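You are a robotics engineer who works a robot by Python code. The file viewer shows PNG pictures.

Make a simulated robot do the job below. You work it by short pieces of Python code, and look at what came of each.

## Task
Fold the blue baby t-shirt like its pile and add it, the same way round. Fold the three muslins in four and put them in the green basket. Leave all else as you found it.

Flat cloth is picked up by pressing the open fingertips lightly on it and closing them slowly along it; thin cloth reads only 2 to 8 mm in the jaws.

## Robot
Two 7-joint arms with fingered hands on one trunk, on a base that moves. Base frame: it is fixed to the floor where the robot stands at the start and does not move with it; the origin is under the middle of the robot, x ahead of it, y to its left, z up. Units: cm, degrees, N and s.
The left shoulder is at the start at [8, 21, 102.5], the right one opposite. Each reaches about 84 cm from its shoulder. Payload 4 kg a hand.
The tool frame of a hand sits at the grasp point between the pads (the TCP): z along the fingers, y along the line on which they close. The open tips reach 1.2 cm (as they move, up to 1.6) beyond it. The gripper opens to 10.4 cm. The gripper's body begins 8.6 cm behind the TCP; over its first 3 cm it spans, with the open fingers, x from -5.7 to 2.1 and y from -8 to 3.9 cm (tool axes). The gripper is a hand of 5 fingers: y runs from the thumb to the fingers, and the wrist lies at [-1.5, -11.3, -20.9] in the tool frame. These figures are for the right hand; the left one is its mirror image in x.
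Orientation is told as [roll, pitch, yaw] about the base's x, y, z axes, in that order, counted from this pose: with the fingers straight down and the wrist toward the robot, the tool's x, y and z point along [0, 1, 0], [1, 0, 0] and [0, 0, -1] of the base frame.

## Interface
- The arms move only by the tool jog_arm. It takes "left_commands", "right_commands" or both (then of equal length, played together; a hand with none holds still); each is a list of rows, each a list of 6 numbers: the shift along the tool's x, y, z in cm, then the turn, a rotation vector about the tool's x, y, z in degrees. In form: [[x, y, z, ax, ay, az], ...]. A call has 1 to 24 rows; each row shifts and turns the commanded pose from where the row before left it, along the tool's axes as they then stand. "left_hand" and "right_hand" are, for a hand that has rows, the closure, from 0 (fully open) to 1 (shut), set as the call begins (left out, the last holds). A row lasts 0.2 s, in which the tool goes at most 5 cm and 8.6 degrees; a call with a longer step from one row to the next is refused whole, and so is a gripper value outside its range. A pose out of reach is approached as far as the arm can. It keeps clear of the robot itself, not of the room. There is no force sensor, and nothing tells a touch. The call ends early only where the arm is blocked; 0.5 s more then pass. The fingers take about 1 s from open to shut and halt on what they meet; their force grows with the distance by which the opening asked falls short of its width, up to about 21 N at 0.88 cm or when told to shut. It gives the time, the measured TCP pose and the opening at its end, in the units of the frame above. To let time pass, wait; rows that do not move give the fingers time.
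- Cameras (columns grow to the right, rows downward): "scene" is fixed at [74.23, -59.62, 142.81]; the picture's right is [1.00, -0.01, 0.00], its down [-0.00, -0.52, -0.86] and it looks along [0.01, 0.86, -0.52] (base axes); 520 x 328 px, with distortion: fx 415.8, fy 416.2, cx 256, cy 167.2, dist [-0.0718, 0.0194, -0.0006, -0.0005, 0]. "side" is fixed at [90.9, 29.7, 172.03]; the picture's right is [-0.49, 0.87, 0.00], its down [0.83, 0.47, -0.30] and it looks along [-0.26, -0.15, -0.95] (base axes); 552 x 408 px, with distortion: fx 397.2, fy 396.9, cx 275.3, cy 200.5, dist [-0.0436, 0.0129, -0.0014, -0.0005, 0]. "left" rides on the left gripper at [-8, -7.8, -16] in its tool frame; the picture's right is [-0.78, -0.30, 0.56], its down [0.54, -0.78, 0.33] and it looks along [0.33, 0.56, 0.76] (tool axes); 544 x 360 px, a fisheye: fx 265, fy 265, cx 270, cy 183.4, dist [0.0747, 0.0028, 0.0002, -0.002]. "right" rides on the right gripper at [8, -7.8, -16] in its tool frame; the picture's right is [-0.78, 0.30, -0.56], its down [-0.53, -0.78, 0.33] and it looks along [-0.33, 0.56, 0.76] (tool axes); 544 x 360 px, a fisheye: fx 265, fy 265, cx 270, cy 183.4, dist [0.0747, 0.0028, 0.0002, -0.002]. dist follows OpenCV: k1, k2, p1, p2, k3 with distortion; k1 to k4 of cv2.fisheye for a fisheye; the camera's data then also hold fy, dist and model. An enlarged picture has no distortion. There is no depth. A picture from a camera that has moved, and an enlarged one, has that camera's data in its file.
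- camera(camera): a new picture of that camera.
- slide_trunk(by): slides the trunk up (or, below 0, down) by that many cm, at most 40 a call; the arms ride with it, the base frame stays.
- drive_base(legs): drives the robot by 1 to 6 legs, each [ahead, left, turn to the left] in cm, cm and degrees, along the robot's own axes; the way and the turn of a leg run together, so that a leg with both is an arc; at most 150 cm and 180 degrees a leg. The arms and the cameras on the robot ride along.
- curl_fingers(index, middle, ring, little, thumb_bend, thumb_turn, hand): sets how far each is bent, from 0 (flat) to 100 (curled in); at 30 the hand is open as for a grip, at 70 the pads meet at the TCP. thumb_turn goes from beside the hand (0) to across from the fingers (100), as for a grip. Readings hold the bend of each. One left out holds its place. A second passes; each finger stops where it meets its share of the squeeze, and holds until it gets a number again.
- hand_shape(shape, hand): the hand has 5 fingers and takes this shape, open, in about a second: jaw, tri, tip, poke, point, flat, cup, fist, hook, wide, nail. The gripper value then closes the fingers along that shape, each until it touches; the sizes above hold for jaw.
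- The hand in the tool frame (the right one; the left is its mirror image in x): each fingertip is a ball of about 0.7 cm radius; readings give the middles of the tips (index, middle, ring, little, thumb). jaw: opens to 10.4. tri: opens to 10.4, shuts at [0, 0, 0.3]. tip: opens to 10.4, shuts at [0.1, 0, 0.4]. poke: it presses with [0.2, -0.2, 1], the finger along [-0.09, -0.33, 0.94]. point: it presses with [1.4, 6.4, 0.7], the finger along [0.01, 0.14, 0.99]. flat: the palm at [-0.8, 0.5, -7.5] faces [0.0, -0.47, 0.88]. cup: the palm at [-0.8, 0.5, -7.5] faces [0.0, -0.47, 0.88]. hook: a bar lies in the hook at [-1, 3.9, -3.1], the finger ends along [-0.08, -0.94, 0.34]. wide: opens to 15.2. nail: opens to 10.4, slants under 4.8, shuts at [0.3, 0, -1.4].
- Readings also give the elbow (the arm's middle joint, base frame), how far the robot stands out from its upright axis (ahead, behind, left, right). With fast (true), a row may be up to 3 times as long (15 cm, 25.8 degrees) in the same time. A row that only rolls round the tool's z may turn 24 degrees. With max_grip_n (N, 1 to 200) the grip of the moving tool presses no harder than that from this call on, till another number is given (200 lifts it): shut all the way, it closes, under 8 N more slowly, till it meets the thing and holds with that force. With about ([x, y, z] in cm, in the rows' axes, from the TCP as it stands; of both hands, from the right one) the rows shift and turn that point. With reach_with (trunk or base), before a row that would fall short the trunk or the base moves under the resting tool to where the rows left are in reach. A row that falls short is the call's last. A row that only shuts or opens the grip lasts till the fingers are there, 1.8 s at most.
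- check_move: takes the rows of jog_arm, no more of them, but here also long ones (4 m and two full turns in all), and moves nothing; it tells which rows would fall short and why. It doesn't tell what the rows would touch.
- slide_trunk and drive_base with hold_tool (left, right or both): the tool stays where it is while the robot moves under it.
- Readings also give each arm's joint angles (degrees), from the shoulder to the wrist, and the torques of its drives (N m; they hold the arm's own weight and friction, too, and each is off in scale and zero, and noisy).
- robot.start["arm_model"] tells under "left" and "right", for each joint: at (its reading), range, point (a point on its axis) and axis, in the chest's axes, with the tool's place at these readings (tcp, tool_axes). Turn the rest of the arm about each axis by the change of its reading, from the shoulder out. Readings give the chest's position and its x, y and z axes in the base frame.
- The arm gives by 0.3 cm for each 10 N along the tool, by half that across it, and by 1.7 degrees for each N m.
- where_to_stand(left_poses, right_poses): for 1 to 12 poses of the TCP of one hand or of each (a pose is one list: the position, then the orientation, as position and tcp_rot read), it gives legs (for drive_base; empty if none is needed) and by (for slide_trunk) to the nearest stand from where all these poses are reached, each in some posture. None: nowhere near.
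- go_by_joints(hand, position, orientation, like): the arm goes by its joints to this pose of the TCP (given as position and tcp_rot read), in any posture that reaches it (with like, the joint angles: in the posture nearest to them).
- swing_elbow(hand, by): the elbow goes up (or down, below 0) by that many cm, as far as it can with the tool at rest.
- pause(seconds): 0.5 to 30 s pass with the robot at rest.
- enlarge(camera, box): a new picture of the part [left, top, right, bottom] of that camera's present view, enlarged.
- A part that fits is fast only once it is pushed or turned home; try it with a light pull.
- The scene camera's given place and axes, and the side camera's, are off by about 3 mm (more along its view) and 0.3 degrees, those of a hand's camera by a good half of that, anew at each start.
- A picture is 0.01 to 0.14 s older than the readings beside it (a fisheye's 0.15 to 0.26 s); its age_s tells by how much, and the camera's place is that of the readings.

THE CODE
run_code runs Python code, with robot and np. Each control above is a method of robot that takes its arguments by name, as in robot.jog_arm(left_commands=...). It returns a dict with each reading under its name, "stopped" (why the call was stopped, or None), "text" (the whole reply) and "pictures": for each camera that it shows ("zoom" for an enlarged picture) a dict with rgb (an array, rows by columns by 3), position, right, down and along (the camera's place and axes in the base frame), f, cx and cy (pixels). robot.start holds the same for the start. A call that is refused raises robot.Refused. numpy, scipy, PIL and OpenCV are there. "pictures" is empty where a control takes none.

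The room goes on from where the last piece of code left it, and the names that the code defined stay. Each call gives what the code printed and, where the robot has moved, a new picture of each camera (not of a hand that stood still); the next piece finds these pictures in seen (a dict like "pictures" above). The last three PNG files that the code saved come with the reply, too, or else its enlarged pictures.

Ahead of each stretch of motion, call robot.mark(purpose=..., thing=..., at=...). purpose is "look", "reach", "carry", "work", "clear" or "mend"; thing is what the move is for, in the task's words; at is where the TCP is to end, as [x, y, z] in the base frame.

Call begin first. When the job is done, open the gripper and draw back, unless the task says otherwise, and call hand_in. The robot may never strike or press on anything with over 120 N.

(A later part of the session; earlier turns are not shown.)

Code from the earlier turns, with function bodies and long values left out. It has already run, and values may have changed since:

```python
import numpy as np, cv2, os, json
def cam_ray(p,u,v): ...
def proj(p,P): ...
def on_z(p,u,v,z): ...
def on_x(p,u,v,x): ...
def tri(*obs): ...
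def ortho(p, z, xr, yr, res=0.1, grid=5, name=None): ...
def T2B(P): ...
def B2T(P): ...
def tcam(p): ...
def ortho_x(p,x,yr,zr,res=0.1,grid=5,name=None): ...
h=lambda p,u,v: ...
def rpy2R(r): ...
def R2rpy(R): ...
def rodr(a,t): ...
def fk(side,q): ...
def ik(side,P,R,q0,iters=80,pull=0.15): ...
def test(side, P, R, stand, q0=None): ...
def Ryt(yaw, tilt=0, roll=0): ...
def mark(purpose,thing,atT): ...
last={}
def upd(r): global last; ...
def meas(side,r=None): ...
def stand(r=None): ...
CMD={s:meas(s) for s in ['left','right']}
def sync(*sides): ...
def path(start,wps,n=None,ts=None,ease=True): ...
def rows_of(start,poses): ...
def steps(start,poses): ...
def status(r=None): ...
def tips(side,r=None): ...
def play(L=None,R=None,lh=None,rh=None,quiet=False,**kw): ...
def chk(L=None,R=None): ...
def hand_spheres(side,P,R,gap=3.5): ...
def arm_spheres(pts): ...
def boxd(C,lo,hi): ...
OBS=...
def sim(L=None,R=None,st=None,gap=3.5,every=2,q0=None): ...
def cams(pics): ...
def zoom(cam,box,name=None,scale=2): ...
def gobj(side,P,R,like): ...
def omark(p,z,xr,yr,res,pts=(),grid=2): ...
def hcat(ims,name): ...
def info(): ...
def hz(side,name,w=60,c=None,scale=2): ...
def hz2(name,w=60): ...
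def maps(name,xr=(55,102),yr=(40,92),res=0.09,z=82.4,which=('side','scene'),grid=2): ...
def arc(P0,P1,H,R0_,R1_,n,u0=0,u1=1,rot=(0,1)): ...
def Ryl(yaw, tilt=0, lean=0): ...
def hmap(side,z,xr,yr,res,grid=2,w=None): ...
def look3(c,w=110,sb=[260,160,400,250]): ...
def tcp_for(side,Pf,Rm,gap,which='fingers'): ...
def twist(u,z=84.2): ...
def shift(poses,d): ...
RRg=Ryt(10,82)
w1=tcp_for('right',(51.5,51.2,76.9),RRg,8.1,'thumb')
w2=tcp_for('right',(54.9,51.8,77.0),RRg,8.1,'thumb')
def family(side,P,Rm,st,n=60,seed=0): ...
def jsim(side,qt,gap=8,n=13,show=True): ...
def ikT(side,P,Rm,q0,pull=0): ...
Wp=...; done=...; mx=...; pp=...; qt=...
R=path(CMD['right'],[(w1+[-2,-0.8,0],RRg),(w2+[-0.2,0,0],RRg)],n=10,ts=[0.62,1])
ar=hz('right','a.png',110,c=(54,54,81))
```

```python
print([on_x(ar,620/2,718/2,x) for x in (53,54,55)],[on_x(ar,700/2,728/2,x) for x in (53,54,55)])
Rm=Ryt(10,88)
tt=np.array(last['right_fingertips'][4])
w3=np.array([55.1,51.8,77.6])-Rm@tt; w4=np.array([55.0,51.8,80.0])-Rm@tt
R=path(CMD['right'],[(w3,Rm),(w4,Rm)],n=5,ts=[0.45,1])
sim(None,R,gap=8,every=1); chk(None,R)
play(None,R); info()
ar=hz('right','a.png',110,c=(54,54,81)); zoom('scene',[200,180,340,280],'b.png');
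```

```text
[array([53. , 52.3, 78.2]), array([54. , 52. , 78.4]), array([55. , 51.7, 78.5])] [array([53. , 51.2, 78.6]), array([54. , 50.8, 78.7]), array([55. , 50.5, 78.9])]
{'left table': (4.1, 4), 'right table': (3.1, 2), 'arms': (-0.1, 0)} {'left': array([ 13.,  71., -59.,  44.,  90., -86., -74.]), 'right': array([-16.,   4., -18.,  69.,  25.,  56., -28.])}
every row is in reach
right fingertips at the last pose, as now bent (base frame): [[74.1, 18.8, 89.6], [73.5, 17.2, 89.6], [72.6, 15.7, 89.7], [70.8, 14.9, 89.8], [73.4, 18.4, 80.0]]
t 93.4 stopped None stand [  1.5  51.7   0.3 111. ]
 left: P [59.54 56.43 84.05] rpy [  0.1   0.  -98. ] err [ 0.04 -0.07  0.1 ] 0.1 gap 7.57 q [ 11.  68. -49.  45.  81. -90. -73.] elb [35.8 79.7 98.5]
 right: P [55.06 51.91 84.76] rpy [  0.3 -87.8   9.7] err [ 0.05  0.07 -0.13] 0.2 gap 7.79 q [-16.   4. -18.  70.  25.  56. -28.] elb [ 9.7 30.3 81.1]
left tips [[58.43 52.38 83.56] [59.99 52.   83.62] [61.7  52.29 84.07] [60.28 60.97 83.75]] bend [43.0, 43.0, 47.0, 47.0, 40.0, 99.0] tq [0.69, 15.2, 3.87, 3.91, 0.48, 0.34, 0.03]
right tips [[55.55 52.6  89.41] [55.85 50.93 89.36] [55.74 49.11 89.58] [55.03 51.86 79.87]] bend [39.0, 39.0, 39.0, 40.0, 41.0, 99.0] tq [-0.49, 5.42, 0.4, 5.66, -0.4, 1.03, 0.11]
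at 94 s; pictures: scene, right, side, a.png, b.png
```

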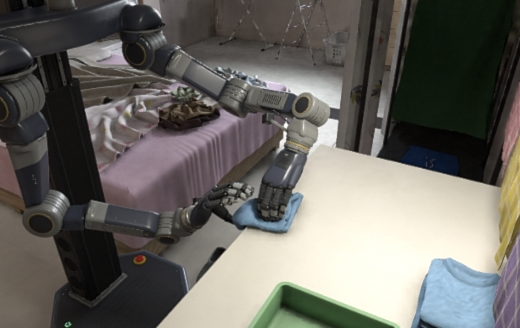

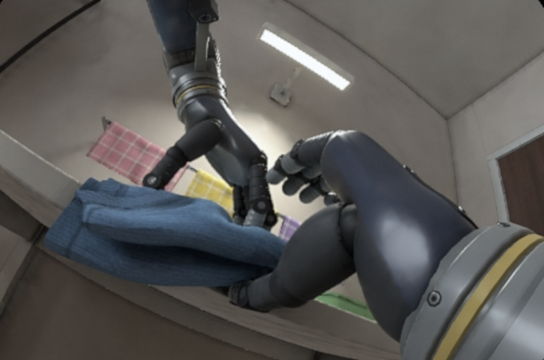

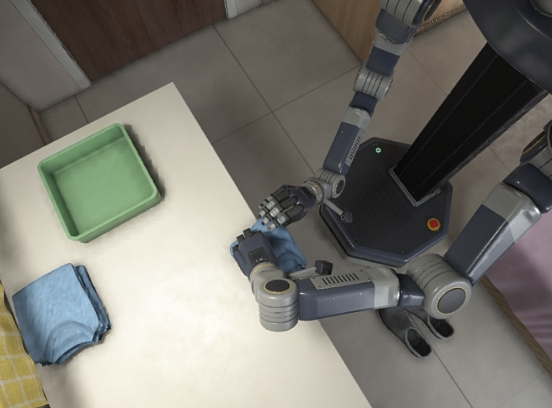

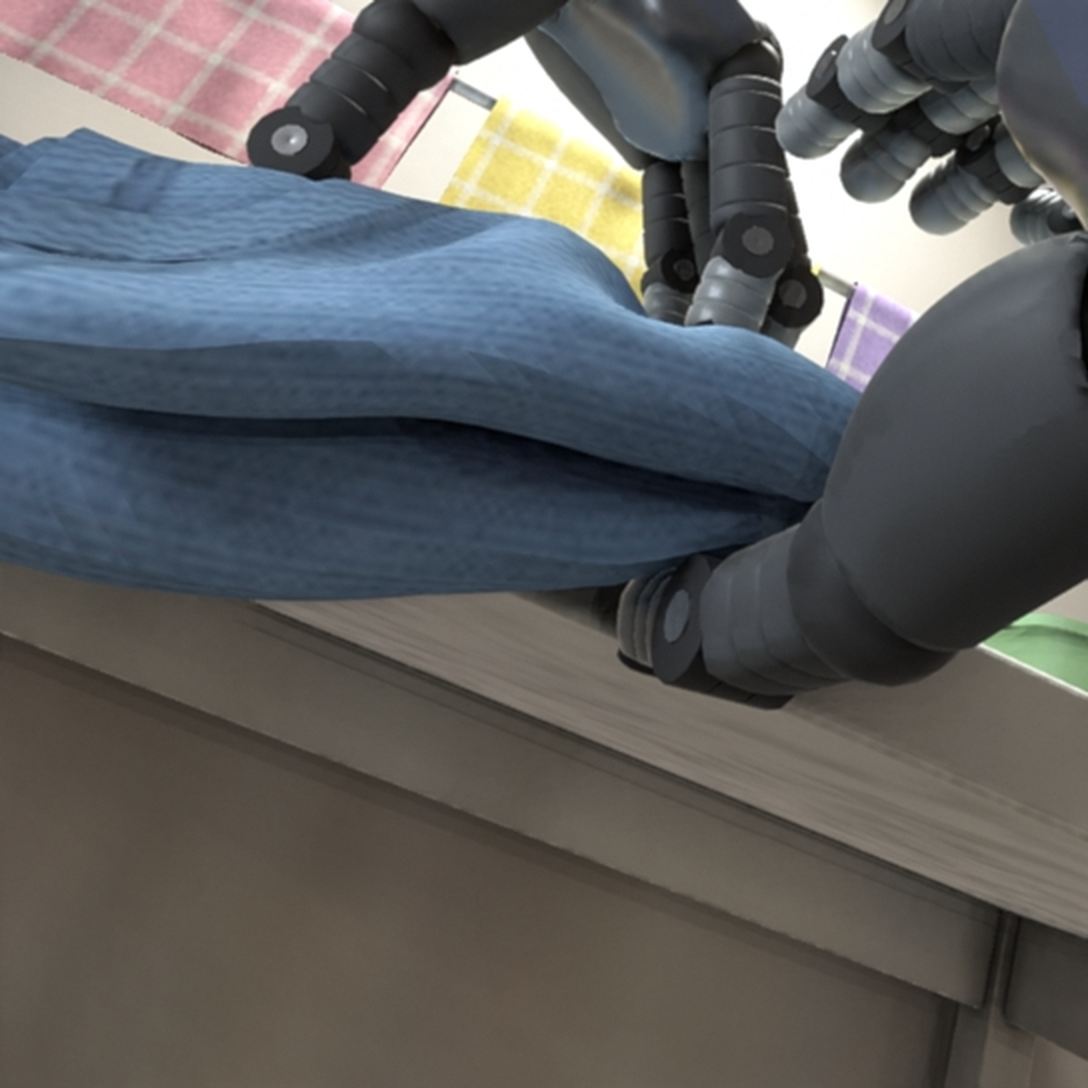

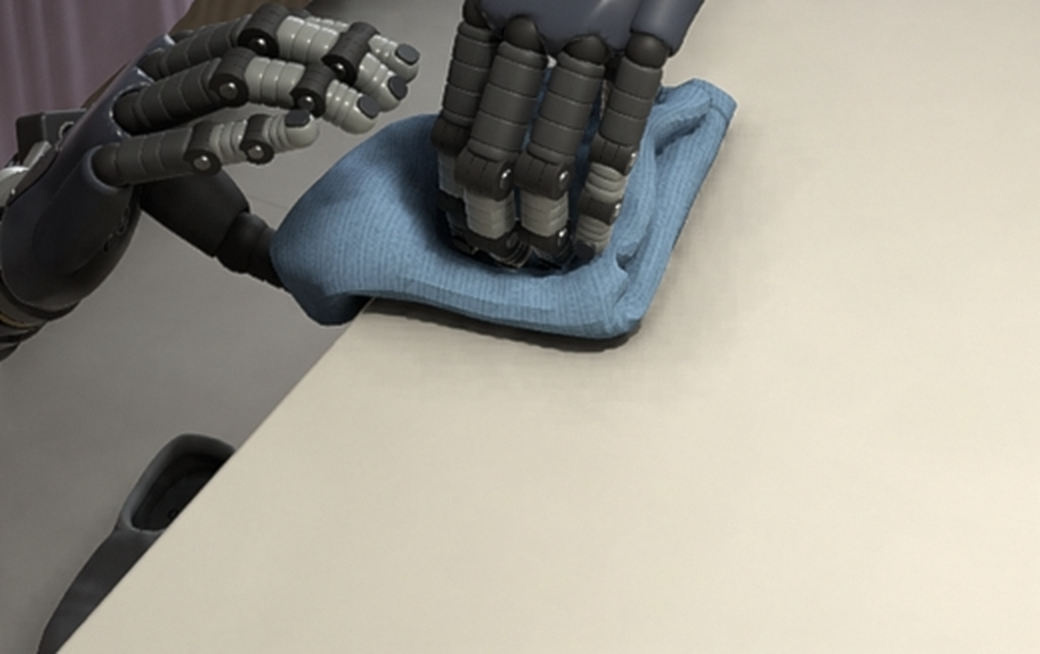

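```python
RRg=Ryt(10,80)
R=path(CMD['right'],[((54.7,51.8,82.9),RRg)],n=5)
mark('reach','blue baby t-shirt',(54.7,51.8,82.9))
play(None,R+R[-1:]*2,rh=1,max_grip_n=10); info()
ar=hz('right','a.png',110,c=(54,55,81)); zoom('scene',[200,180,340,280],'b.png'); al=hz('left','c.png',140,c=(54,57,83))
```

```text
t 95.4 stopped None stand [  1.5  51.7   0.3 111. ]
 left: P [59.54 56.43 84.05] rpy [  0.1   0.  -98. ] err [ 0.04 -0.07  0.1 ] 0.1 gap 7.57 q [ 11.  68. -49.  45.  81. -90. -73.] elb [35.8 79.7 98.5]
 right: P [54.76 51.8  82.79] rpy [ -0.9 -80.   10.9] err [ 0.06 -0.   -0.11] 0.2 gap 3.27 q [-16.   1. -17.  74.  29.  48. -32.] elb [ 8.3 29.9 81. ]
left tips [[58.43 52.38 83.56] [59.99 52.   83.62] [61.7  52.29 84.07] [60.28 60.97 83.75]] bend [43.0, 43.0, 47.0, 47.0, 40.0, 99.0] tq [0.8, 15.13, 4.11, 3.84, 0.47, 0.39, -0.01]
right tips [[55.35 52.55 84.83] [55.7  50.89 84.8 ] [55.54 49.24 84.98] [54.58 51.71 80.13]] bend [60.0, 59.0, 59.0, 57.0, 55.0, 100.0] tq [-0.57, 5.15, 0.17, 5.79, -0.46, 1.07, 0.0]
at 97 s; pictures: scene, right, side, a.png, b.png, c.png
```

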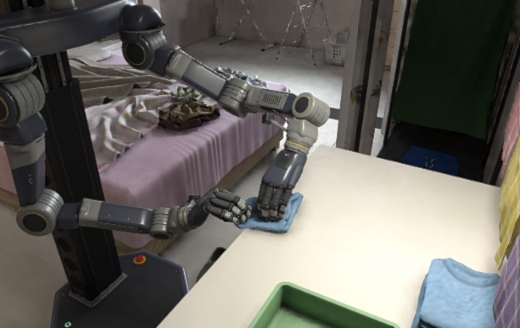

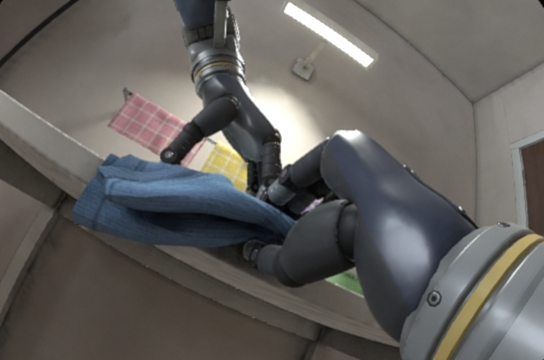

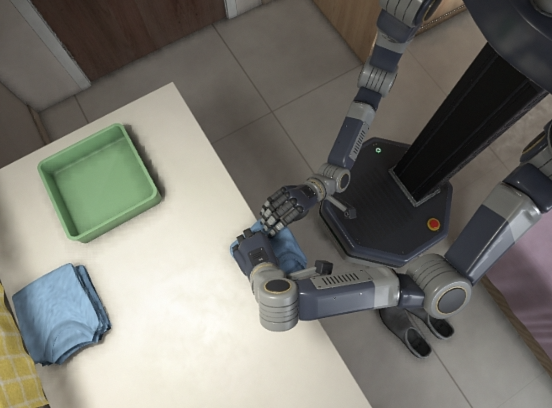

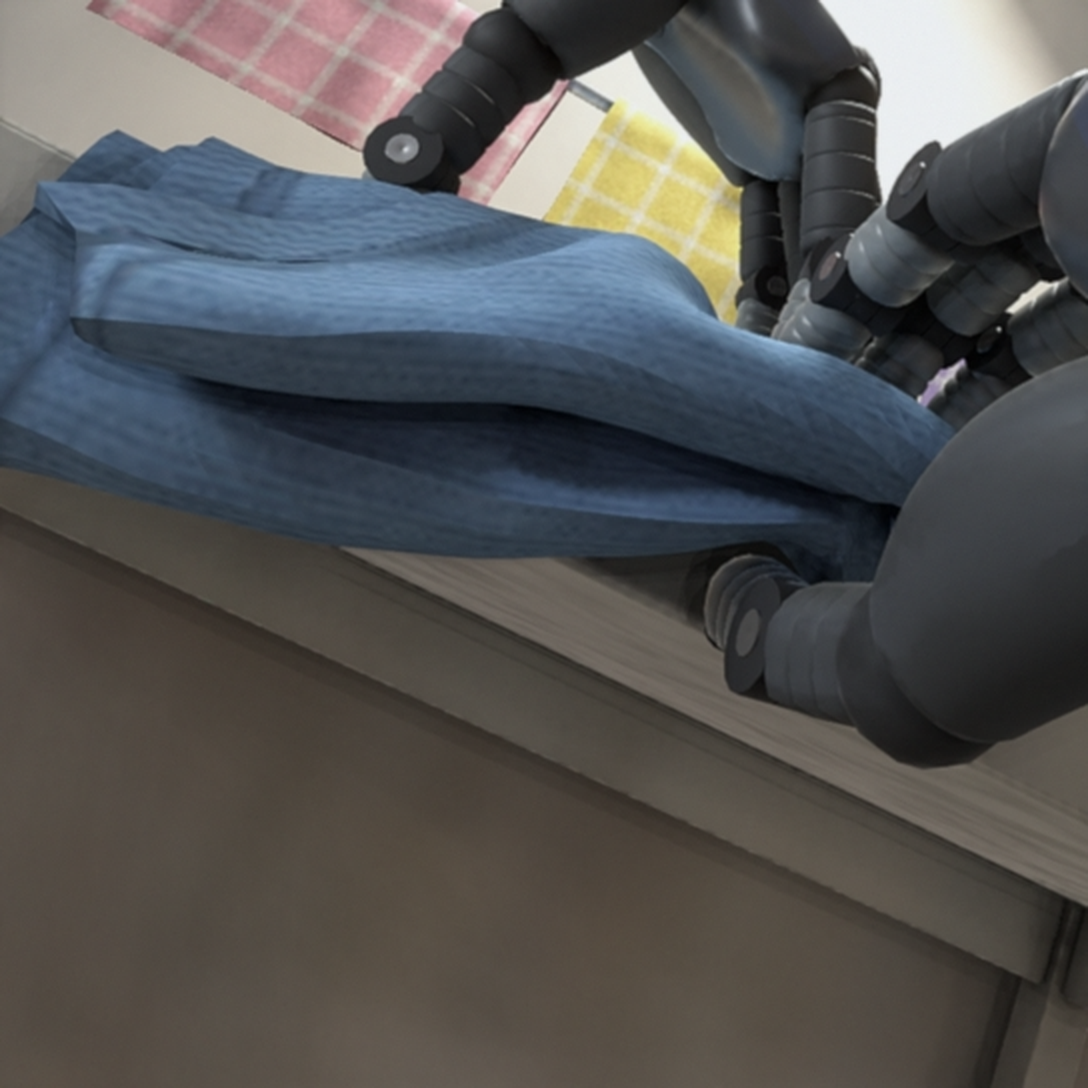

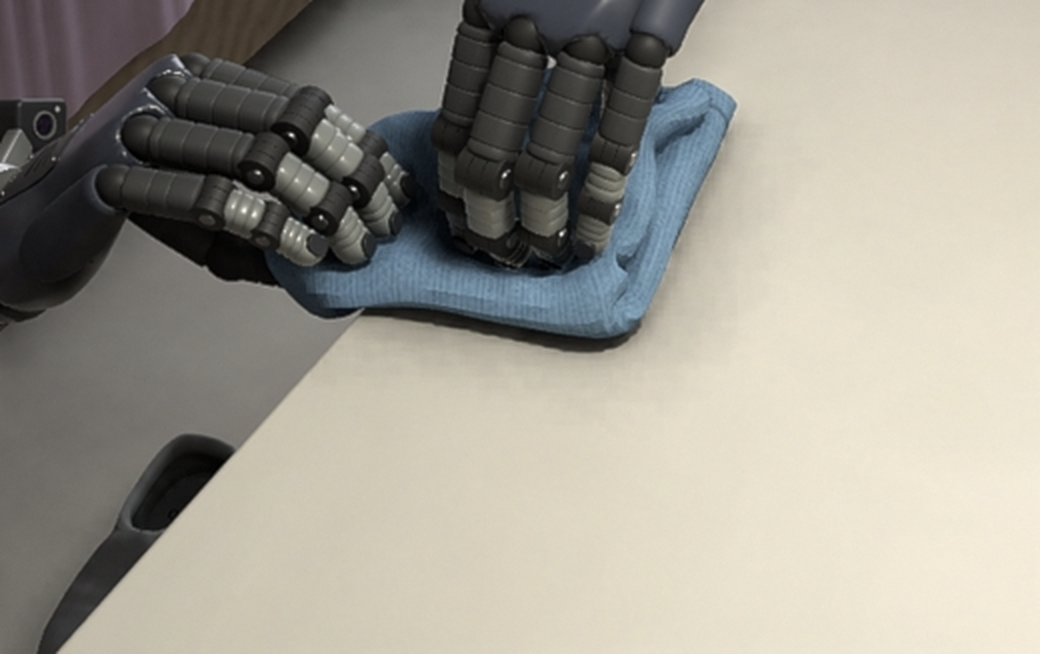

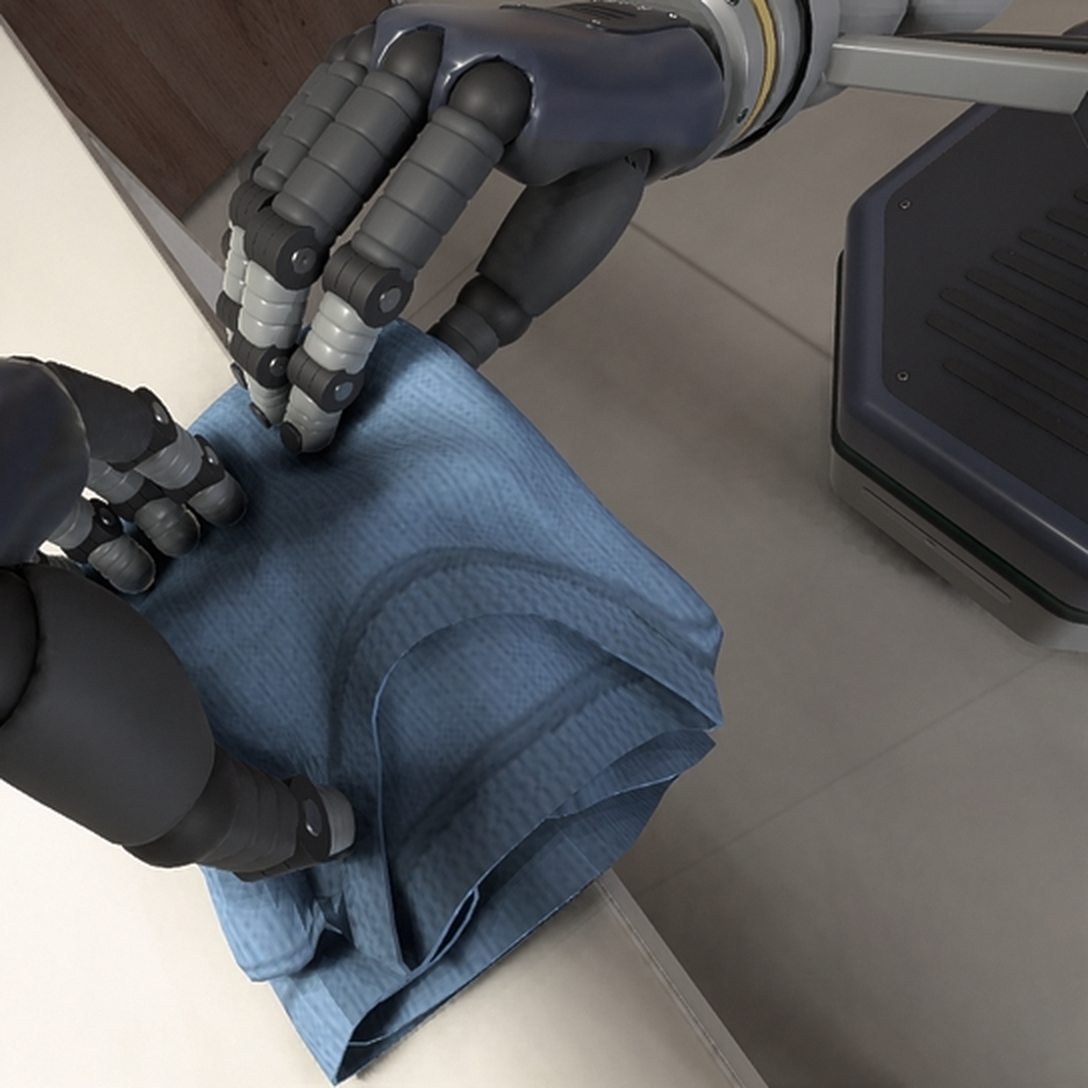

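```python
r=robot.camera(camera='right'); print(r['text'][:900])
```

```text
taken
at 98 s; pictures: none, as the robot has not moved
```

```python
upd(robot.pause(seconds=0.5)); status(); info()
ar=hz('right','a.png',110,c=(54,55,81)); zoom('scene',[200,180,340,280],'b.png');
```

```text
t 98.1 stopped None stand [  1.4  51.9   0.3 111.2]
 left: P [59.52 56.43 84.06] rpy [  0.1   0.  -98. ] err [ 0.02 -0.07  0.11] 0.1 gap 7.57 q [ 11.  68. -49.  45.  81. -90. -73.] elb [35.8 79.7 98.5]
 right: P [54.66 51.82 83.02] rpy [ -1.1 -80.3  11.2] err [-0.04  0.02  0.12] 0.4 gap 0.0 q [-16.   1. -17.  75.  29.  48. -32.] elb [ 8.3 29.9 81. ]
left tips [[58.41 52.38 83.57] [59.96 52.   83.63] [61.68 52.28 84.08] [60.26 60.97 83.76]] bend [43.0, 43.0, 47.0, 47.0, 40.0, 99.0] tq [0.66, 15.26, 3.99, 3.77, 0.52, 0.29, 0.01]
right tips [[55.07 52.64 83.3 ] [55.58 50.81 83.48] [55.26 49.13 83.15] [54.72 51.83 81.31]] bend [67.0, 70.0, 71.0, 71.0, 70.0, 100.0] tq [-0.77, 3.48, 0.31, 3.81, -0.13, 0.18, 0.05]
at 98 s; pictures: scene, side, a.png, b.png
```

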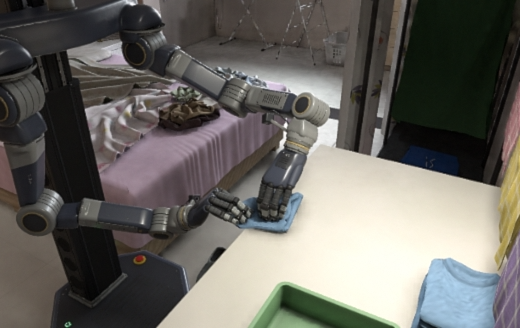

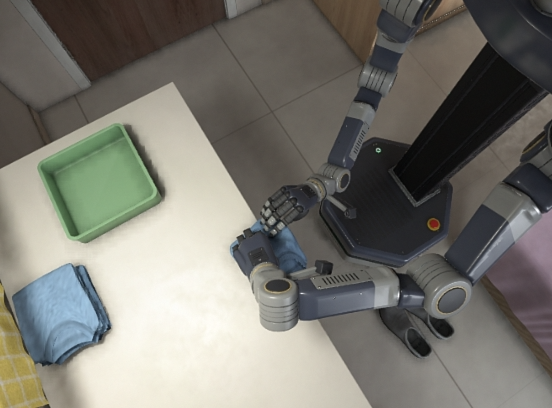

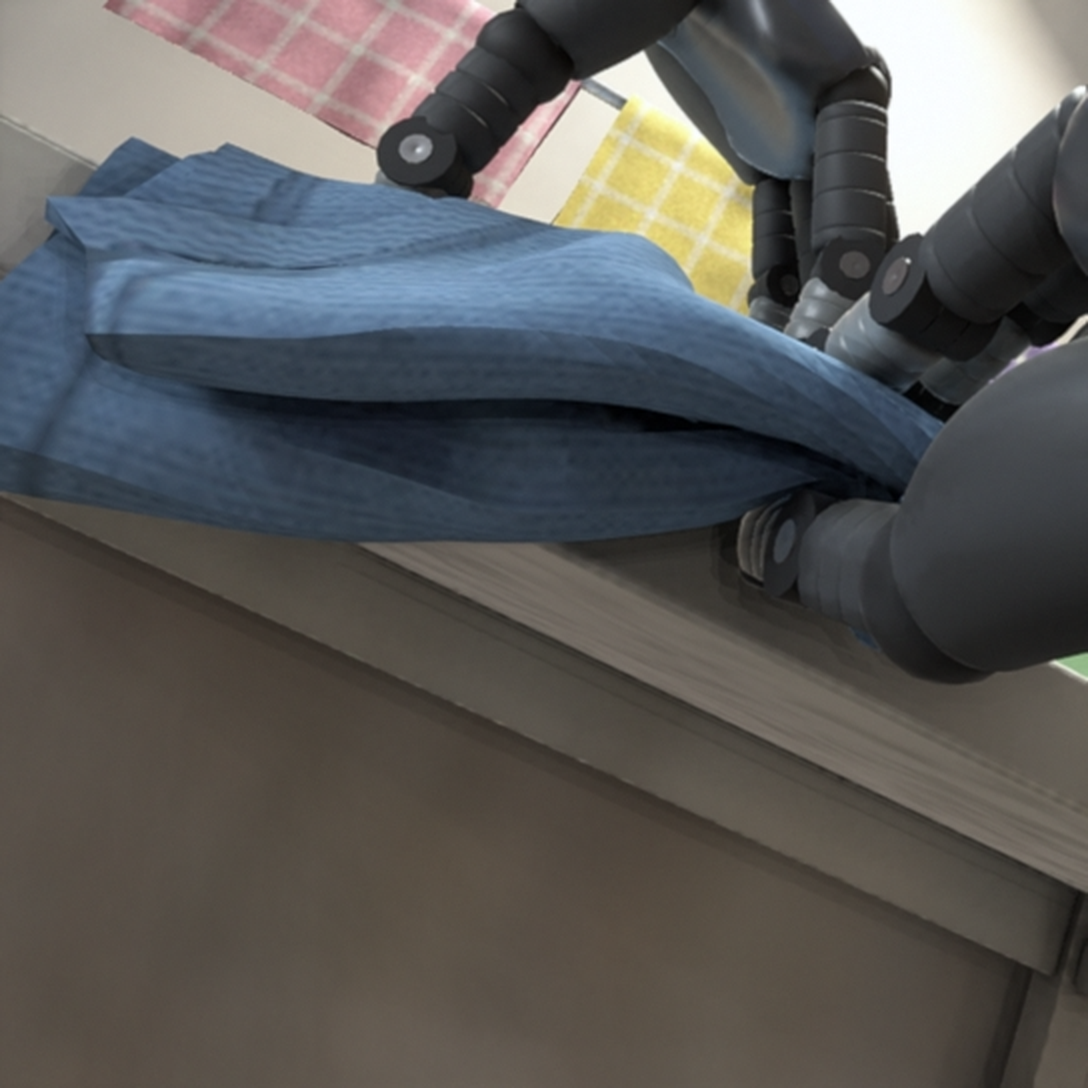

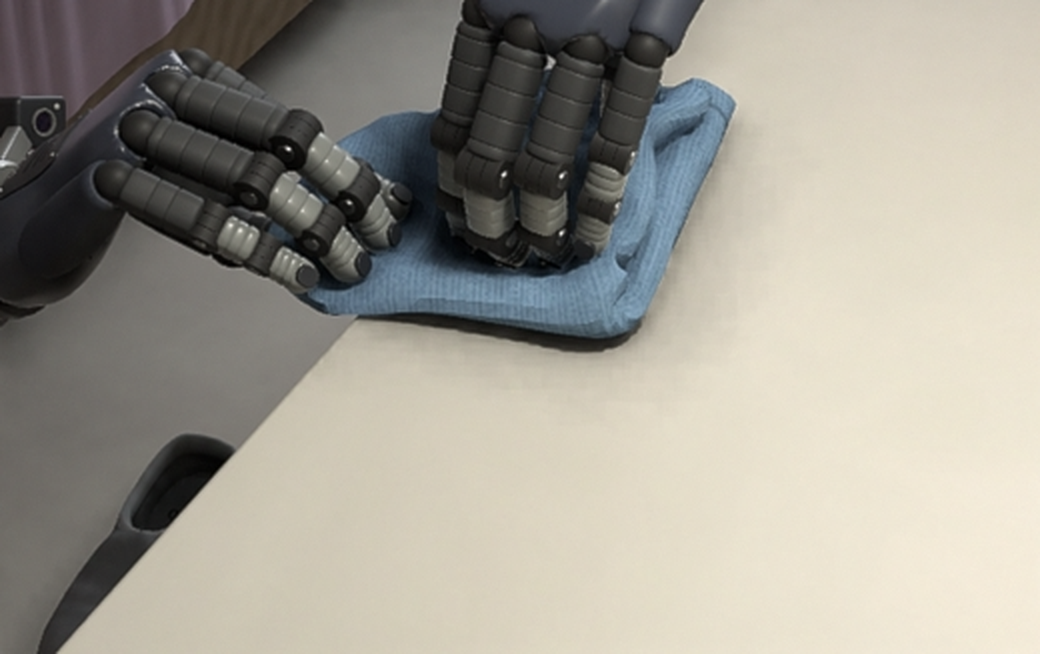

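```python
al=hz('left',None,140,c=(54,57,83)); arw=hz('right',None,130,c=(53.5,58,81)); hcat([al['rgb'],arw['rgb']],'a.png')
RLg=Ryt(-36,84)
Wl=np.array([43,69,82.])
fam=[f for f in family('left',Wl,Ryt(-36,78),stand(),80) if f[1]>25]
for f in fam[::2]: print(f[0].round(0),round(f[1]),f[2].round(0))
print('at grip'); 
fam=[f for f in family('left',(54.8,60.6,82.9),RLg,stand(),60) if f[1]>25]
for f in fam[::2]: print(f[0].round(0),round(f[1]),f[2].round(0))
```

```text
[  55.  -16.  -15.   86.  114.  -85. -113.] 30 [ 3. 65. 83.]
[ 53. -15. -14.  86. -65.  85.  67.] 30 [ 3. 65. 83.]
[  52.  -15.  -13.   86.  115.  -85. -113.] 30 [ 3. 65. 83.]
[  36.  -15.   -2.   86.  120.  -81. -115.] 34 [ 1. 67. 83.]
[ 28. -15.   3.  86. -58.  79.  64.] 36 [ 1. 68. 83.]
[  14.  -15.   13.   86.  126.  -76. -118.] 38 [-0. 70. 83.]
[  4. -16.  20.  86. -50.  74.  60.] 41 [-1. 71. 83.]
[ -9. -18.  28.  86. -45.  71.  57.] 44 [-2. 74. 83.]
[-12. -18.  29.  86. -44.  70.  56.] 45 [-2. 74. 83.]
[-18. -20.  33.  86. -40.  68.  54.] 46 [-2. 75. 83.]
[-24. -21.  36.  86. -37.  67.  52.] 45 [-3. 77. 84.]
[-31. -23.  39.  86. -32.  65.  49.] 43 [-3. 79. 84.]
[-36. -25.  41.  86. -28.  64.  47.] 41 [-3. 80. 85.]
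at grip
[ -59.   31.  107.   69.   93.  -88. -123.] 27 [16. 58. 86.]
[-61.  28. 104.  69. -82.  85.  57.] 30 [15. 59. 85.]
[-62.  11.  80.  69. -56.  69.  51.] 45 [10. 67. 82.]
[-50.   6.  60.  69. -47.  65.  47.] 50 [ 9. 70. 81.]
[-45.   5.  54.  69. -45.  65.  47.] 50 [ 9. 71. 81.]
[-12.   3.  17.  69. -40.  63.  44.] 52 [ 9. 72. 81.]
[  3.   3.   0.  69. -38.  62.  44.] 53 [ 9. 73. 81.]
[ 19.   3. -16.  69. -37.  62.  43.] 53 [ 9. 73. 81.]
[ 33.   4. -32.  69. -35.  61.  42.] 54 [ 9. 74. 81.]
[ 68.   9. -76.  69. -22.  58.  35.] 39 [ 9. 78. 82.]
[  69.   24. -100.   69.    9.   56.   18.] 38 [12. 85. 84.]
at 98 s; pictures: a.png
```

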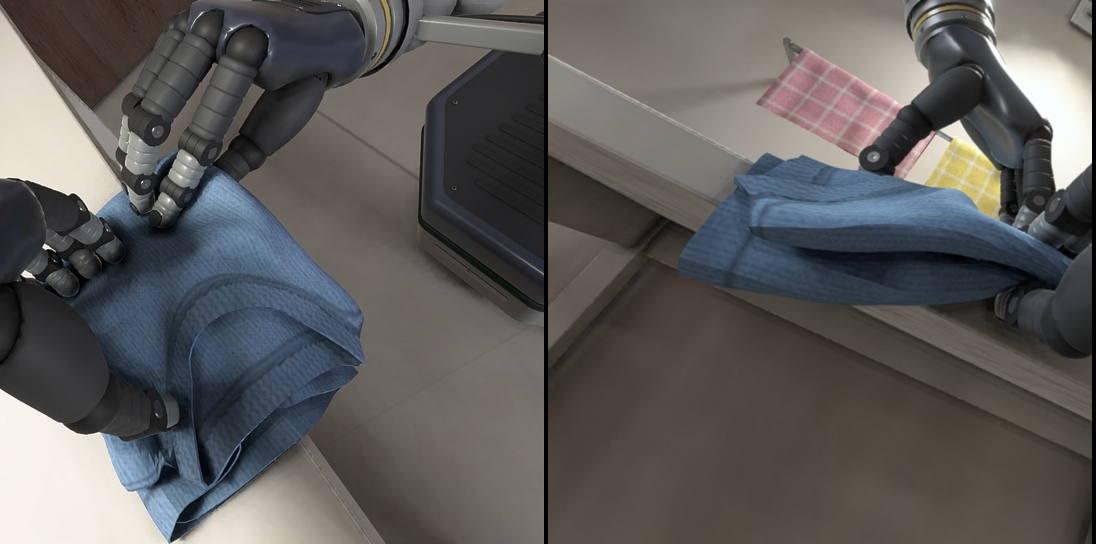

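```python
print('hem',tri((al,333,390),(arw,679-548,268)),'sh',tri((al,361,318),(arw,750-548,232)))
mark('reach','blue baby t-shirt',(54.8,60.6,82.9))
L=path(CMD['left'],[((59.3,57,88),Ryt(-97,0)),((53,66,93),Ryt(-60,10)),((44,73,92),Ryt(-30,28))],n=13,ts=[0.18,0.6,1])
print(steps(CMD['left'],L)); q=sim(L,None,gap=8,every=1); chk(L,None)
play(L,None,lh=0.22)
ar=hz('right','a.png',130,c=(54,57,81)); zoom('scene',[200,180,340,280],'b.png')
for Wl,Rm,q0 in [((42,71,83),Ryt(-28,72),[30,-12,-15,95,-40,50,50]),((40,74,85),Ryt(-22,68),[30,-12,-15,100,-30,40,40])]:
    qt=ikT('left',Wl,Rm,q0); print(qt.round(0)); jsim('left',qt,n=7)
```

```text
hem (array([54. , 63.3, 77.3]), [0.2, 0.2]) sh (array([51. , 61.4, 79.1]), [0.02, 0.02])
(np.float64(3.34), np.float64(9.0))
{'left margin': (18.7, 12), 'left table': (5.2, 0), 'right table': (4.2, 12), 'arms': (0.1, 0)} {'left': array([ 88.,  20., -64., 128.,  60., -78., -26.]), 'right': array([-16.,   1., -17.,  74.,  30.,  48., -32.])}
every row is in reach
left fingertips at the last pose, as now bent (base frame): [[75.6, 38.6, 93.8], [77.1, 39.4, 93.8], [78.1, 40.7, 93.9], [79.3, 41.9, 95.1], [72.1, 45.6, 89.7]]
Traceback (most recent call last):
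  File "code68", line 6, in <module>
    play(L,None,lh=0.22)
    ~~~~^^^^^^^^^^^^^^^^
  File "code13", line 41, in play
    a,b=steps(CMD[s],p); assert a<=5.0 and b<=8.6,(s,a,b)
                                ^^^^^^^^^^^^^^^^^
AssertionError: ('left', np.float64(3.34), np.float64(9.0))
at 98 s; pictures: scene, side
```

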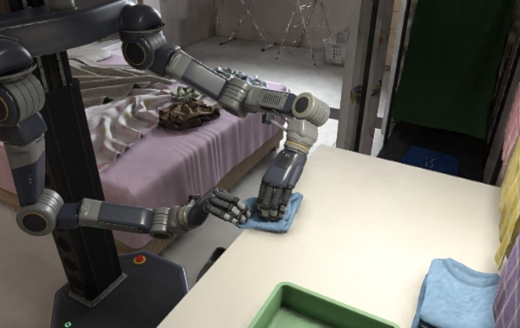

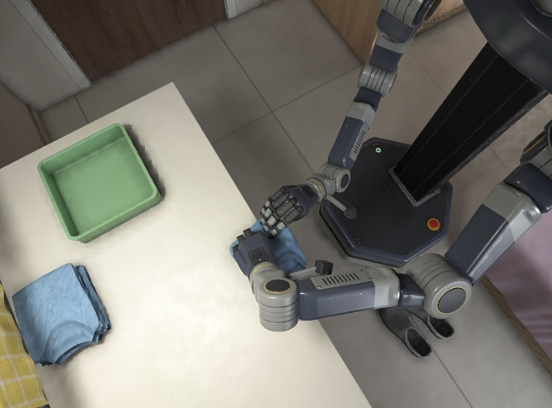

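```python
def jsim2(side,qc,qt,gap=8,n=9,st=None):
    st=st or stand(); Rz=rodr([0,0,1],np.radians(st[2])); o=np.array([st[0],st[1],st[3]])
    for u in np.linspace(0,1,n):
        p,r_,pts,_=fk(side,qc+(qt-qc)*u); P=Rz@p+o; Rm=Rz@r_; C,rr=hand_spheres(side,P,Rm,gap)
        print('   ',round(u,2),P,R2rpy(Rm).round(0),'table',round((boxd(C,*OBS['table'])-rr).min(),1),'elb',(Rz@pts[3]+o).round(0))
for yw in [-15,-25,-35]:
    L=path(CMD['left'],[((59.3,57,88),Ryt(-97,0)),((56,66,93),Ryt(yw-15,10)),((50,69,90),Ryt(yw,45)),((46.5,67,82),Ryt(yw-5,80))],n=26,ts=[0.12,0.5,0.76,1])
    print(yw,steps(CMD['left'],L)); q=sim(L,None,gap=8,every=1)
L=path(CMD['left'],[((59.3,57,88),Ryt(-97,0)),((54,68,95),Ryt(-55,10))],n=10,ts=[0.3,1])
q=sim(L,None,gap=8,every=1)['left']
for Wl,Rm,q0 in [((44,70,85),Ryt(-25,72),[60,10,-70,95,-10,45,30]),((42,74,88),Ryt(-15,68),[60,10,-60,100,-10,30,20])]:
    qt=ikT('left',Wl,Rm,q0); print(qt.round(0)); jsim2('left',q,qt)
```

```text
-15 (np.float64(1.62), np.float64(8.79))
{'left reach': (-26.9, 20), 'left margin': (0.0, 19), 'left table': (4.9, 0), 'right table': (4.2, 25), 'arms': (-0.1, 0)} {'left': array([  84.,   45., -145.,   88.,   58.,   70.,  -24.]), 'right': array([-16.,   1., -17.,  74.,  30.,  48., -32.])}
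-25 (np.float64(1.62), np.float64(7.51))
{'left margin': (3.0, 18), 'left table': (4.9, 0), 'right table': (4.2, 25), 'arms': (-0.1, 0)} {'left': array([  87.,   47., -140.,   84.,   45.,   66.,   -7.]), 'right': array([-16.,   1., -17.,  74.,  30.,  48., -32.])}
-35 (np.float64(1.62), np.float64(7.21))
{'left margin': (19.8, 17), 'left table': (4.9, 0), 'right table': (4.2, 25), 'arms': (-0.1, 0)} {'left': array([  65.,   -9.,  -32.,   80.,  116.,  -83., -115.]), 'right': array([-16.,   1., -17.,  74.,  30.,  48., -32.])}
{'left table': (4.9, 0), 'right table': (4.2, 9), 'arms': (-0.0, 0)} {'left': array([ 51.,  68., -61.,  92.,  86., -74., -24.]), 'right': array([-16.,   1., -17.,  74.,  30.,  48., -32.])}
[ 67. -25. -22. 102. -76.  76.  72.]
    0.0 [54. 68. 95.] [ -0. -10. -55.] table 11.7 elb [25. 95. 99.]
    0.12 [62.  72.  96.5] [ -0. -28. -30.] table 11.0 elb [22. 93. 94.]
    0.25 [66.2 79.1 99.1] [ -8. -46.  -5.] table 12.5 elb [19. 90. 89.]
    0.38 [ 65.7  86.4 101.5] [-23. -61.  22.] table 14.3 elb [16. 86. 85.]
    0.5 [ 61.7  91.  102.7] [-45. -72.  52.] table 15.2 elb [13. 82. 83.]
    0.62 [ 56.8  91.1 102.2] [-76. -81.  85.] table 14.1 elb [10. 76. 81.]
    0.75 [52.7 86.8 99. ] [-113.  -88.  116.] table 11.8 elb [ 7. 71. 81.]
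    0.88 [49.1 79.3 93. ] [ 33. -84. -41.] table 8.3 elb [ 5. 65. 82.]
    1.0 [44. 70. 85.] [  0. -72. -25.] table 11.0 elb [ 3. 60. 85.]
[ 68. -31. -15. 114. -80.  72.  78.]
    0.0 [54. 68. 95.] [ -0. -10. -55.] table 11.7 elb [25. 95. 99.]
    0.12 [61.5 71.7 97.1] [ -1. -29. -30.] table 11.5 elb [22. 93. 93.]
    0.25 [ 65.2  78.8 100.5] [-10. -47.  -3.] table 13.8 elb [19. 90. 88.]
    0.38 [ 63.8  86.7 103.7] [-30. -62.  29.] table 16.5 elb [15. 85. 85.]
    0.5 [ 58.8  92.  105.5] [-59. -72.  67.] table 17.9 elb [12. 80. 82.]
    0.62 [ 53.   92.7 105.5] [-94. -78. 106.] table 18.1 elb [ 9. 75. 81.]
    0.75 [ 48.7  89.  102.8] [-129.  -85.  138.] table 16.6 elb [ 6. 69. 82.]
    0.88 [45.9 82.4 96.7] [ 29. -84. -30.] table 13.3 elb [ 4. 63. 83.]
    1.0 [42. 74. 88.] [  0. -68. -15.] table 14.4 elb [ 2. 57. 87.]
at 98 s; pictures: none, as the robot has not moved
```

```python
def quietq(side,poses,q,st=None):
    st=st or stand(); Rz=rodr([0,0,1],np.radians(st[2])); o=np.array([st[0],st[1],st[3]]); mgs=[];err=[];Q=[]
    for P,Rm in poses:
        q,ep,er,mg,pts=ik(side,Rz.T@(P-o),Rz.T@Rm,q,iters=20,pull=0.05); mgs.append(mg);err.append(ep+er);Q.append(q)
    return np.array(Q),min(mgs),max(err)
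ql=np.array(last['left_joint angles'])
for am,bm in [(58,68),(54,66),(60,62)]:
  for yw in [-12,-18,-24,-30]:
    L=path(CMD['left'],[((59.3,57,88),Ryt(-97,0)),((60,bm,94),Ryt(yw-12,12)),((am,bm,92),Ryt(yw,50)),((48,66,85),Ryt(yw-3,80))],n=26,ts=[0.1,0.5,0.76,1])
    Q,mg,e=quietq('left',L,ql); print(am,bm,yw,round(mg),round(e,1),'maxstep',np.abs(np.diff(Q,axis=0)).max().round(0),Q[-1].round(0))
```

```text
58 68 -12 0 6.0 maxstep 27.0 [  91.   40. -141.   94.   57.   60.  -30.]
58 68 -18 0 63.5 maxstep 56.0 [ 107.   33. -147.   89.  164.  -61. -170.]
58 68 -24 24 0.0 maxstep 21.0 [  76.  -23.  -40.   91.  110.  -74. -118.]
58 68 -30 24 0.0 maxstep 16.0 [  73.  -17.  -39.   88.  113.  -75. -115.]
54 66 -12 0 53.4 maxstep 59.0 [  87.   42. -141.   94.   61.   63.  -32.]
54 66 -18 24 0.0 maxstep 37.0 [  71.  -26.  -36.   93.  113.  -69. -125.]
54 66 -24 24 0.0 maxstep 24.0 [  76.  -23.  -39.   91.  111.  -74. -119.]
54 66 -30 24 0.0 maxstep 17.0 [  76.  -17.  -41.   88.  111.  -76. -114.]
60 62 -12 0 2.8 maxstep 49.0 [  92.   39. -141.   94.   56.   60.  -30.]
60 62 -18 5 0.0 maxstep 19.0 [  97.   38. -138.   93.   43.   54.  -16.]
60 62 -24 10 0.0 maxstep 18.0 [  87.   46. -137.   91.   48.   59.  -12.]
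60 62 -30 23 0.0 maxstep 24.0 [  79.  -18.  -43.   88.  110.  -78. -114.]
at 98 s; pictures: none, as the robot has not moved
```

```python
Wl=np.array([45,67,84.]); Rm=Ryt(-30,76)
fam=[f for f in family('left',Wl,Rm,stand(),200) if f[1]>12 and f[0][5]>0 and f[2][1]>74]
for f in fam: print(f[0].round(0),round(f[1]),f[2].round(0))
best=min(fam,key=lambda f:np.abs(f[0]-q).sum()); jsim2('left',q,best[0])
```

```text
[ -9. -21.  20.  94. -41.  56.  51.] 45 [-3. 74. 84.]
[ -9. -21.  20.  94. -41.  56.  51.] 45 [-3. 74. 84.]
[-11. -21.  21.  94. -40.  55.  51.] 45 [-3. 74. 84.]
[-11. -21.  21.  94. -40.  55.  51.] 45 [-3. 74. 84.]
[-13. -21.  22.  94. -39.  55.  50.] 45 [-3. 75. 84.]
[-15. -22.  24.  94. -37.  54.  49.] 44 [-3. 75. 84.]
[-16. -22.  24.  94. -37.  54.  49.] 44 [-3. 75. 84.]
[-16. -22.  24.  94. -37.  54.  49.] 44 [-3. 76. 84.]
[-17. -22.  24.  94. -36.  54.  49.] 44 [-3. 76. 84.]
[-20. -22.  26.  94. -35.  53.  47.] 44 [-3. 76. 84.]
[-21. -22.  27.  94. -34.  53.  47.] 44 [-3. 77. 84.]
[-22. -23.  27.  94. -33.  53.  46.] 43 [-3. 77. 84.]
[-27. -24.  30.  94. -30.  51.  44.] 42 [-4. 78. 84.]
[-28. -24.  30.  94. -29.  51.  43.] 42 [-4. 78. 84.]
[-34. -26.  33.  94. -24.  50.  40.] 40 [-3. 80. 85.]
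[-35. -26.  33.  94. -23.  50.  39.] 40 [-3. 80. 85.]
[-36. -26.  34.  94. -22.  49.  38.] 40 [-3. 81. 85.]
[-38. -27.  35.  94. -20.  49.  37.] 39 [-3. 81. 85.]
[-49. -31.  38.  94.  -8.  47.  29.] 35 [-3. 85. 86.]
[-58. -35.  40.  94.   3.  47.  20.] 31 [-2. 88. 87.]
[-61. -36.  40.  94.   7.  47.  18.] 30 [-1. 88. 88.]
[-69. -40.  41.  94.  19.  49.   9.] 26 [ 0. 91. 89.]
[-70. -41.  41.  94.  21.  49.   7.] 25 [ 1. 92. 90.]
[-72. -42.  40.  94.  23.  50.   6.] 24 [ 1. 92. 90.]
[-74. -43.  40.  94.  26.  50.   4.] 23 [ 2. 93. 90.]
[-75. -43.  40.  94.  28.  51.   3.] 23 [ 2. 93. 90.]
[-75. -44.  40.  94.  28.  51.   2.] 22 [ 2. 94. 91.]
[-76. -44.  40.  94.  30.  51.   1.] 22 [ 2. 94. 91.]
[-76. -44.  40.  94.  30.  51.   1.] 22 [ 3. 94. 91.]
[-78. -45.  40.  94.  32.  52.  -1.] 21 [ 3. 94. 91.]
[-81. -47.  39.  94.  36.  54.  -3.] 19 [ 4. 95. 92.]
[-86. -50.  38.  94.  44.  57.  -8.] 16 [ 6. 97. 93.]
[-87. -50.  38.  94.  44.  57.  -8.] 16 [ 6. 97. 93.]
[-87. -51.  38.  94.  45.  58.  -9.] 15 [ 7. 97. 94.]
[-88. -52.  37.  94.  47.  59. -10.] 14 [ 7. 97. 94.]
[-91. -53.  37.  94.  50.  61. -12.] 13 [ 8. 98. 95.]
[-92. -54.  36.  94.  51.  61. -12.] 12 [ 9. 98. 95.]
    0.0 [54. 68. 95.] [ -0. -10. -55.] table 11.7 elb [25. 95. 99.]
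    0.12 [ 56.3  53.3 100. ] [ -9. -36. -53.] table 14.0 elb [27. 87. 92.]
    0.25 [ 56.   44.4 102.5] [-34. -51. -33.] table 15.9 elb [25. 79. 87.]
    0.38 [54.7 40.1 99.3] [-61. -48.  -4.] table 13.4 elb [19. 73. 83.]
    0.5 [51.8 39.6 90.7] [-68. -38.  10.] table 8.1 elb [11. 73. 81.]
    0.62 [47.2 43.8 80.5] [-61. -33.  16.] table 3.2 elb [ 4. 76. 82.]
    0.75 [43.3 52.5 74.1] [-48. -39.  16.] table 7.9 elb [ 1. 84. 84.]
    0.88 [42.8 62.1 75.1] [-34. -55.   7.] table 8.5 elb [ 2. 92. 89.]
    1.0 [45. 67. 84.] [  0. -76. -30.] table 9.8 elb [ 8. 98. 95.]
at 98 s; pictures: none, as the robot has not moved
```

```python
st=stand(); Rz_=rodr([0,0,1],np.radians(st[2])); o_=np.array([st[0],st[1],st[3]])
def jeval(side,qc,qt,n=11):
    ps=[fk(side,qc+(qt-qc)*u) for u in np.linspace(0,1,n)]
    P=np.array([Rz_@p[0]+o_ for p in ps]); d=P[-1]-P[0]; t=np.clip((P-P[0])@d/(d@d),0,1); dev=np.linalg.norm(P-P[0]-t[:,None]*d,axis=1).max()
    Co,ro=hand_spheres('right' if side=='left' else 'left',*CMD['right' if side=='left' else 'left'],0)
    tb=[];oh=[]
    for p in ps:
        C,rr=hand_spheres(side,Rz_@p[0]+o_,Rz_@p[1],8); tb.append((boxd(C,(50,3.5,77),(113,95,85))-rr).min()); oh.append((np.linalg.norm(C[:,None]-Co[None],axis=2)-rr[:,None]-ro[None]).min())
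    return dev,min(tb),min(oh),min(P[0,2],P[-1,2])-P[:,2].min()
res=[]
tg=[]
for Wl,Rm in [((42,72,86),Ryt(-25,72)),((40,76,88),Ryt(-18,68)),((44,72,92),Ryt(-20,68))]:
    for f in family('left',Wl,Rm,st,50):
        if f[1]>22 and f[0][5]>10 and f[2][1]>70: tg.append((Wl,Rm,f[0]))
for M,yw,tl in [((50,72,96),-25,25),((48,74,98),-15,35),((52,72,98),-10,20),((46,76,96),-25,35)]:
    L=path(CMD['left'],[((59.3,57,88),Ryt(-97,0)),(M,Ryt(yw,tl))],n=14,ts=[0.15,1]); Q,mg,e=quietq('left',L,ql)
    for Wl,Rm,qt in tg:
        res.append((jeval('left',Q[-1],qt),M,yw,tl,Q[-1].round(0),Wl,Rm,qt))
res.sort(key=lambda t:t[0][0])
for t in res[:10]: print(np.round(t[0],1),t[1:5],t[5],t[7].round(0))
```

```text
[ 5.7  3.4 15.1  1.3] ((48, 74, 98), -15, 35, array([ 68.,  24., -50., 132.,  41., -73.,  -6.])) (44, 72, 92) [-44. -43.  41. 119.  -3.  23.  31.]
[ 6.3  4.6 15.7  0. ] ((48, 74, 98), -15, 35, array([ 68.,  24., -50., 132.,  41., -73.,  -6.])) (44, 72, 92) [-34. -37.  39. 119. -26.  25.  51.]
[ 6.6  1.9 15.   3.1] ((46, 76, 96), -25, 35, array([ 76.,  20., -44., 127.,  62., -77., -26.])) (44, 72, 92) [-44. -43.  41. 119.  -3.  23.  31.]
[ 7.   0.2 11.3  0. ] ((48, 74, 98), -15, 35, array([ 68.,  24., -50., 132.,  41., -73.,  -6.])) (42, 72, 86) [-37. -39.  36. 104. -12.  44.  36.]
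[ 7.1  0.9 10.9  0.1] ((48, 74, 98), -15, 35, array([ 68.,  24., -50., 132.,  41., -73.,  -6.])) (42, 72, 86) [-42. -42.  37. 104.  -5.  43.  30.]
[ 7.6  3.2 15.3  0. ] ((48, 74, 98), -15, 35, array([ 68.,  24., -50., 132.,  41., -73.,  -6.])) (40, 76, 88) [-24. -43.  35. 113. -21.  40.  46.]
[ 7.7  2.9 15.7  0.2] ((46, 76, 96), -25, 35, array([ 76.,  20., -44., 127.,  62., -77., -26.])) (44, 72, 92) [-34. -37.  39. 119. -26.  25.  51.]
[ 9.1  2.  14.8  0. ] ((50, 72, 96), -25, 25, array([ 63.,  39., -52., 122.,  51., -76.,  -4.])) (40, 76, 88) [-24. -43.  35. 113. -21.  40.  46.]
[ 9.1  1.5 12.5  0. ] ((48, 74, 98), -15, 35, array([ 68.,  24., -50., 132.,  41., -73.,  -6.])) (42, 72, 86) [-24. -34.  33. 104. -28.  47.  48.]
[ 9.1  3.8 15.4  0. ] ((50, 72, 96), -25, 25, array([ 63.,  39., -52., 122.,  51., -76.,  -4.])) (44, 72, 92) [-34. -37.  39. 119. -26.  25.  51.]
at 98 s; pictures: none, as the robot has not moved
```

```python
L=path(CMD['left'],[((59.3,57,88),Ryt(-97,0)),((55,66,94),Ryt(-55,16)),((47,74,98),Ryt(-15,35))],n=17,ts=[0.15,0.58,1])
print(steps(CMD['left'],L)); chk(L,None)
play(L,None,lh=0.22)
done=False
for Wl,Rm,q0 in [((42,72,88),Ryt(-24,72),[-30,-36,35,106,-20,40,42]),((40,74,90),Ryt(-20,68),[-30,-40,36,114,-20,32,45]),((38,78,88),Ryt(-18,68),[-28,-44,35,114,-18,40,44])]:
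    qt=ikT('left',Wl,Rm,q0); ev=jeval('left',np.array(last['left_joint angles']),qt); print(qt.round(0),np.round(ev,1))
    if ev[1]<1 or ev[2]<8: continue
    try: gobj('left',Wl,Rm,qt); done=True; break
    except robot.Refused as e: print('refused',e)
print(done)
arw=hz('right','a.png',130,c=(53.5,58,81)); sc=zoom('scene',[200,180,340,280],'b.png')
```

```text
(np.float64(2.35), np.float64(7.87))
every row is in reach
left fingertips at the last pose, as now bent (base frame): [[79.4, 38.6, 100.3], [80.6, 39.8, 100.3], [81.3, 41.4, 100.4], [82.0, 42.9, 101.5], [74.6, 44.1, 95.3]]
t 101.9 stopped None stand [  1.3  51.8   0.3 111. ]
 left: P [47.05 74.01 97.98] rpy [ -0.2 -35.5 -14.7] err [ 0.05  0.01 -0.02] 0.6 gap 8.33 q [ 60.  19. -39. 135.  41. -77. -10.] elb [12.  81.  82.1]
 right: P [54.66 51.82 83.02] rpy [ -1.1 -80.3  11.2] err [-0.04  0.02  0.12] 0.4 gap 0.0 q [-16.   1. -17.  75.  29.  48. -32.] elb [ 8.  29.8 80.9]
[-31. -38.  36. 109. -20.  42.  43.] [ 8.1  2.  13.4  0. ]
refused it found no way there; nothing moved
[-27. -45.  36. 117. -19.  35.  45.] [ 7.4  4.3 16.   0. ]
t 106.0 stopped None stand [  1.3  51.8   0.3 111. ]
 left: P [40.1  73.96 89.95] rpy [  0.3 -68.  -20.2] err [ 0.1  -0.04 -0.05] 0.1 gap 8.34 q [-28. -46.  35. 118. -18.  35.  44.] elb [-11.6  82.1  91.3]
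 right: P [54.65 51.83 83.02] rpy [ -1.1 -80.3  11.2] err [-0.05  0.03  0.12] 0.4 gap 0.0 q [-16.   1. -17.  75.  29.  48. -32.] elb [ 8.1 30.  81.1]
True
at 106 s; pictures: scene, left, side, a.png, b.png
```

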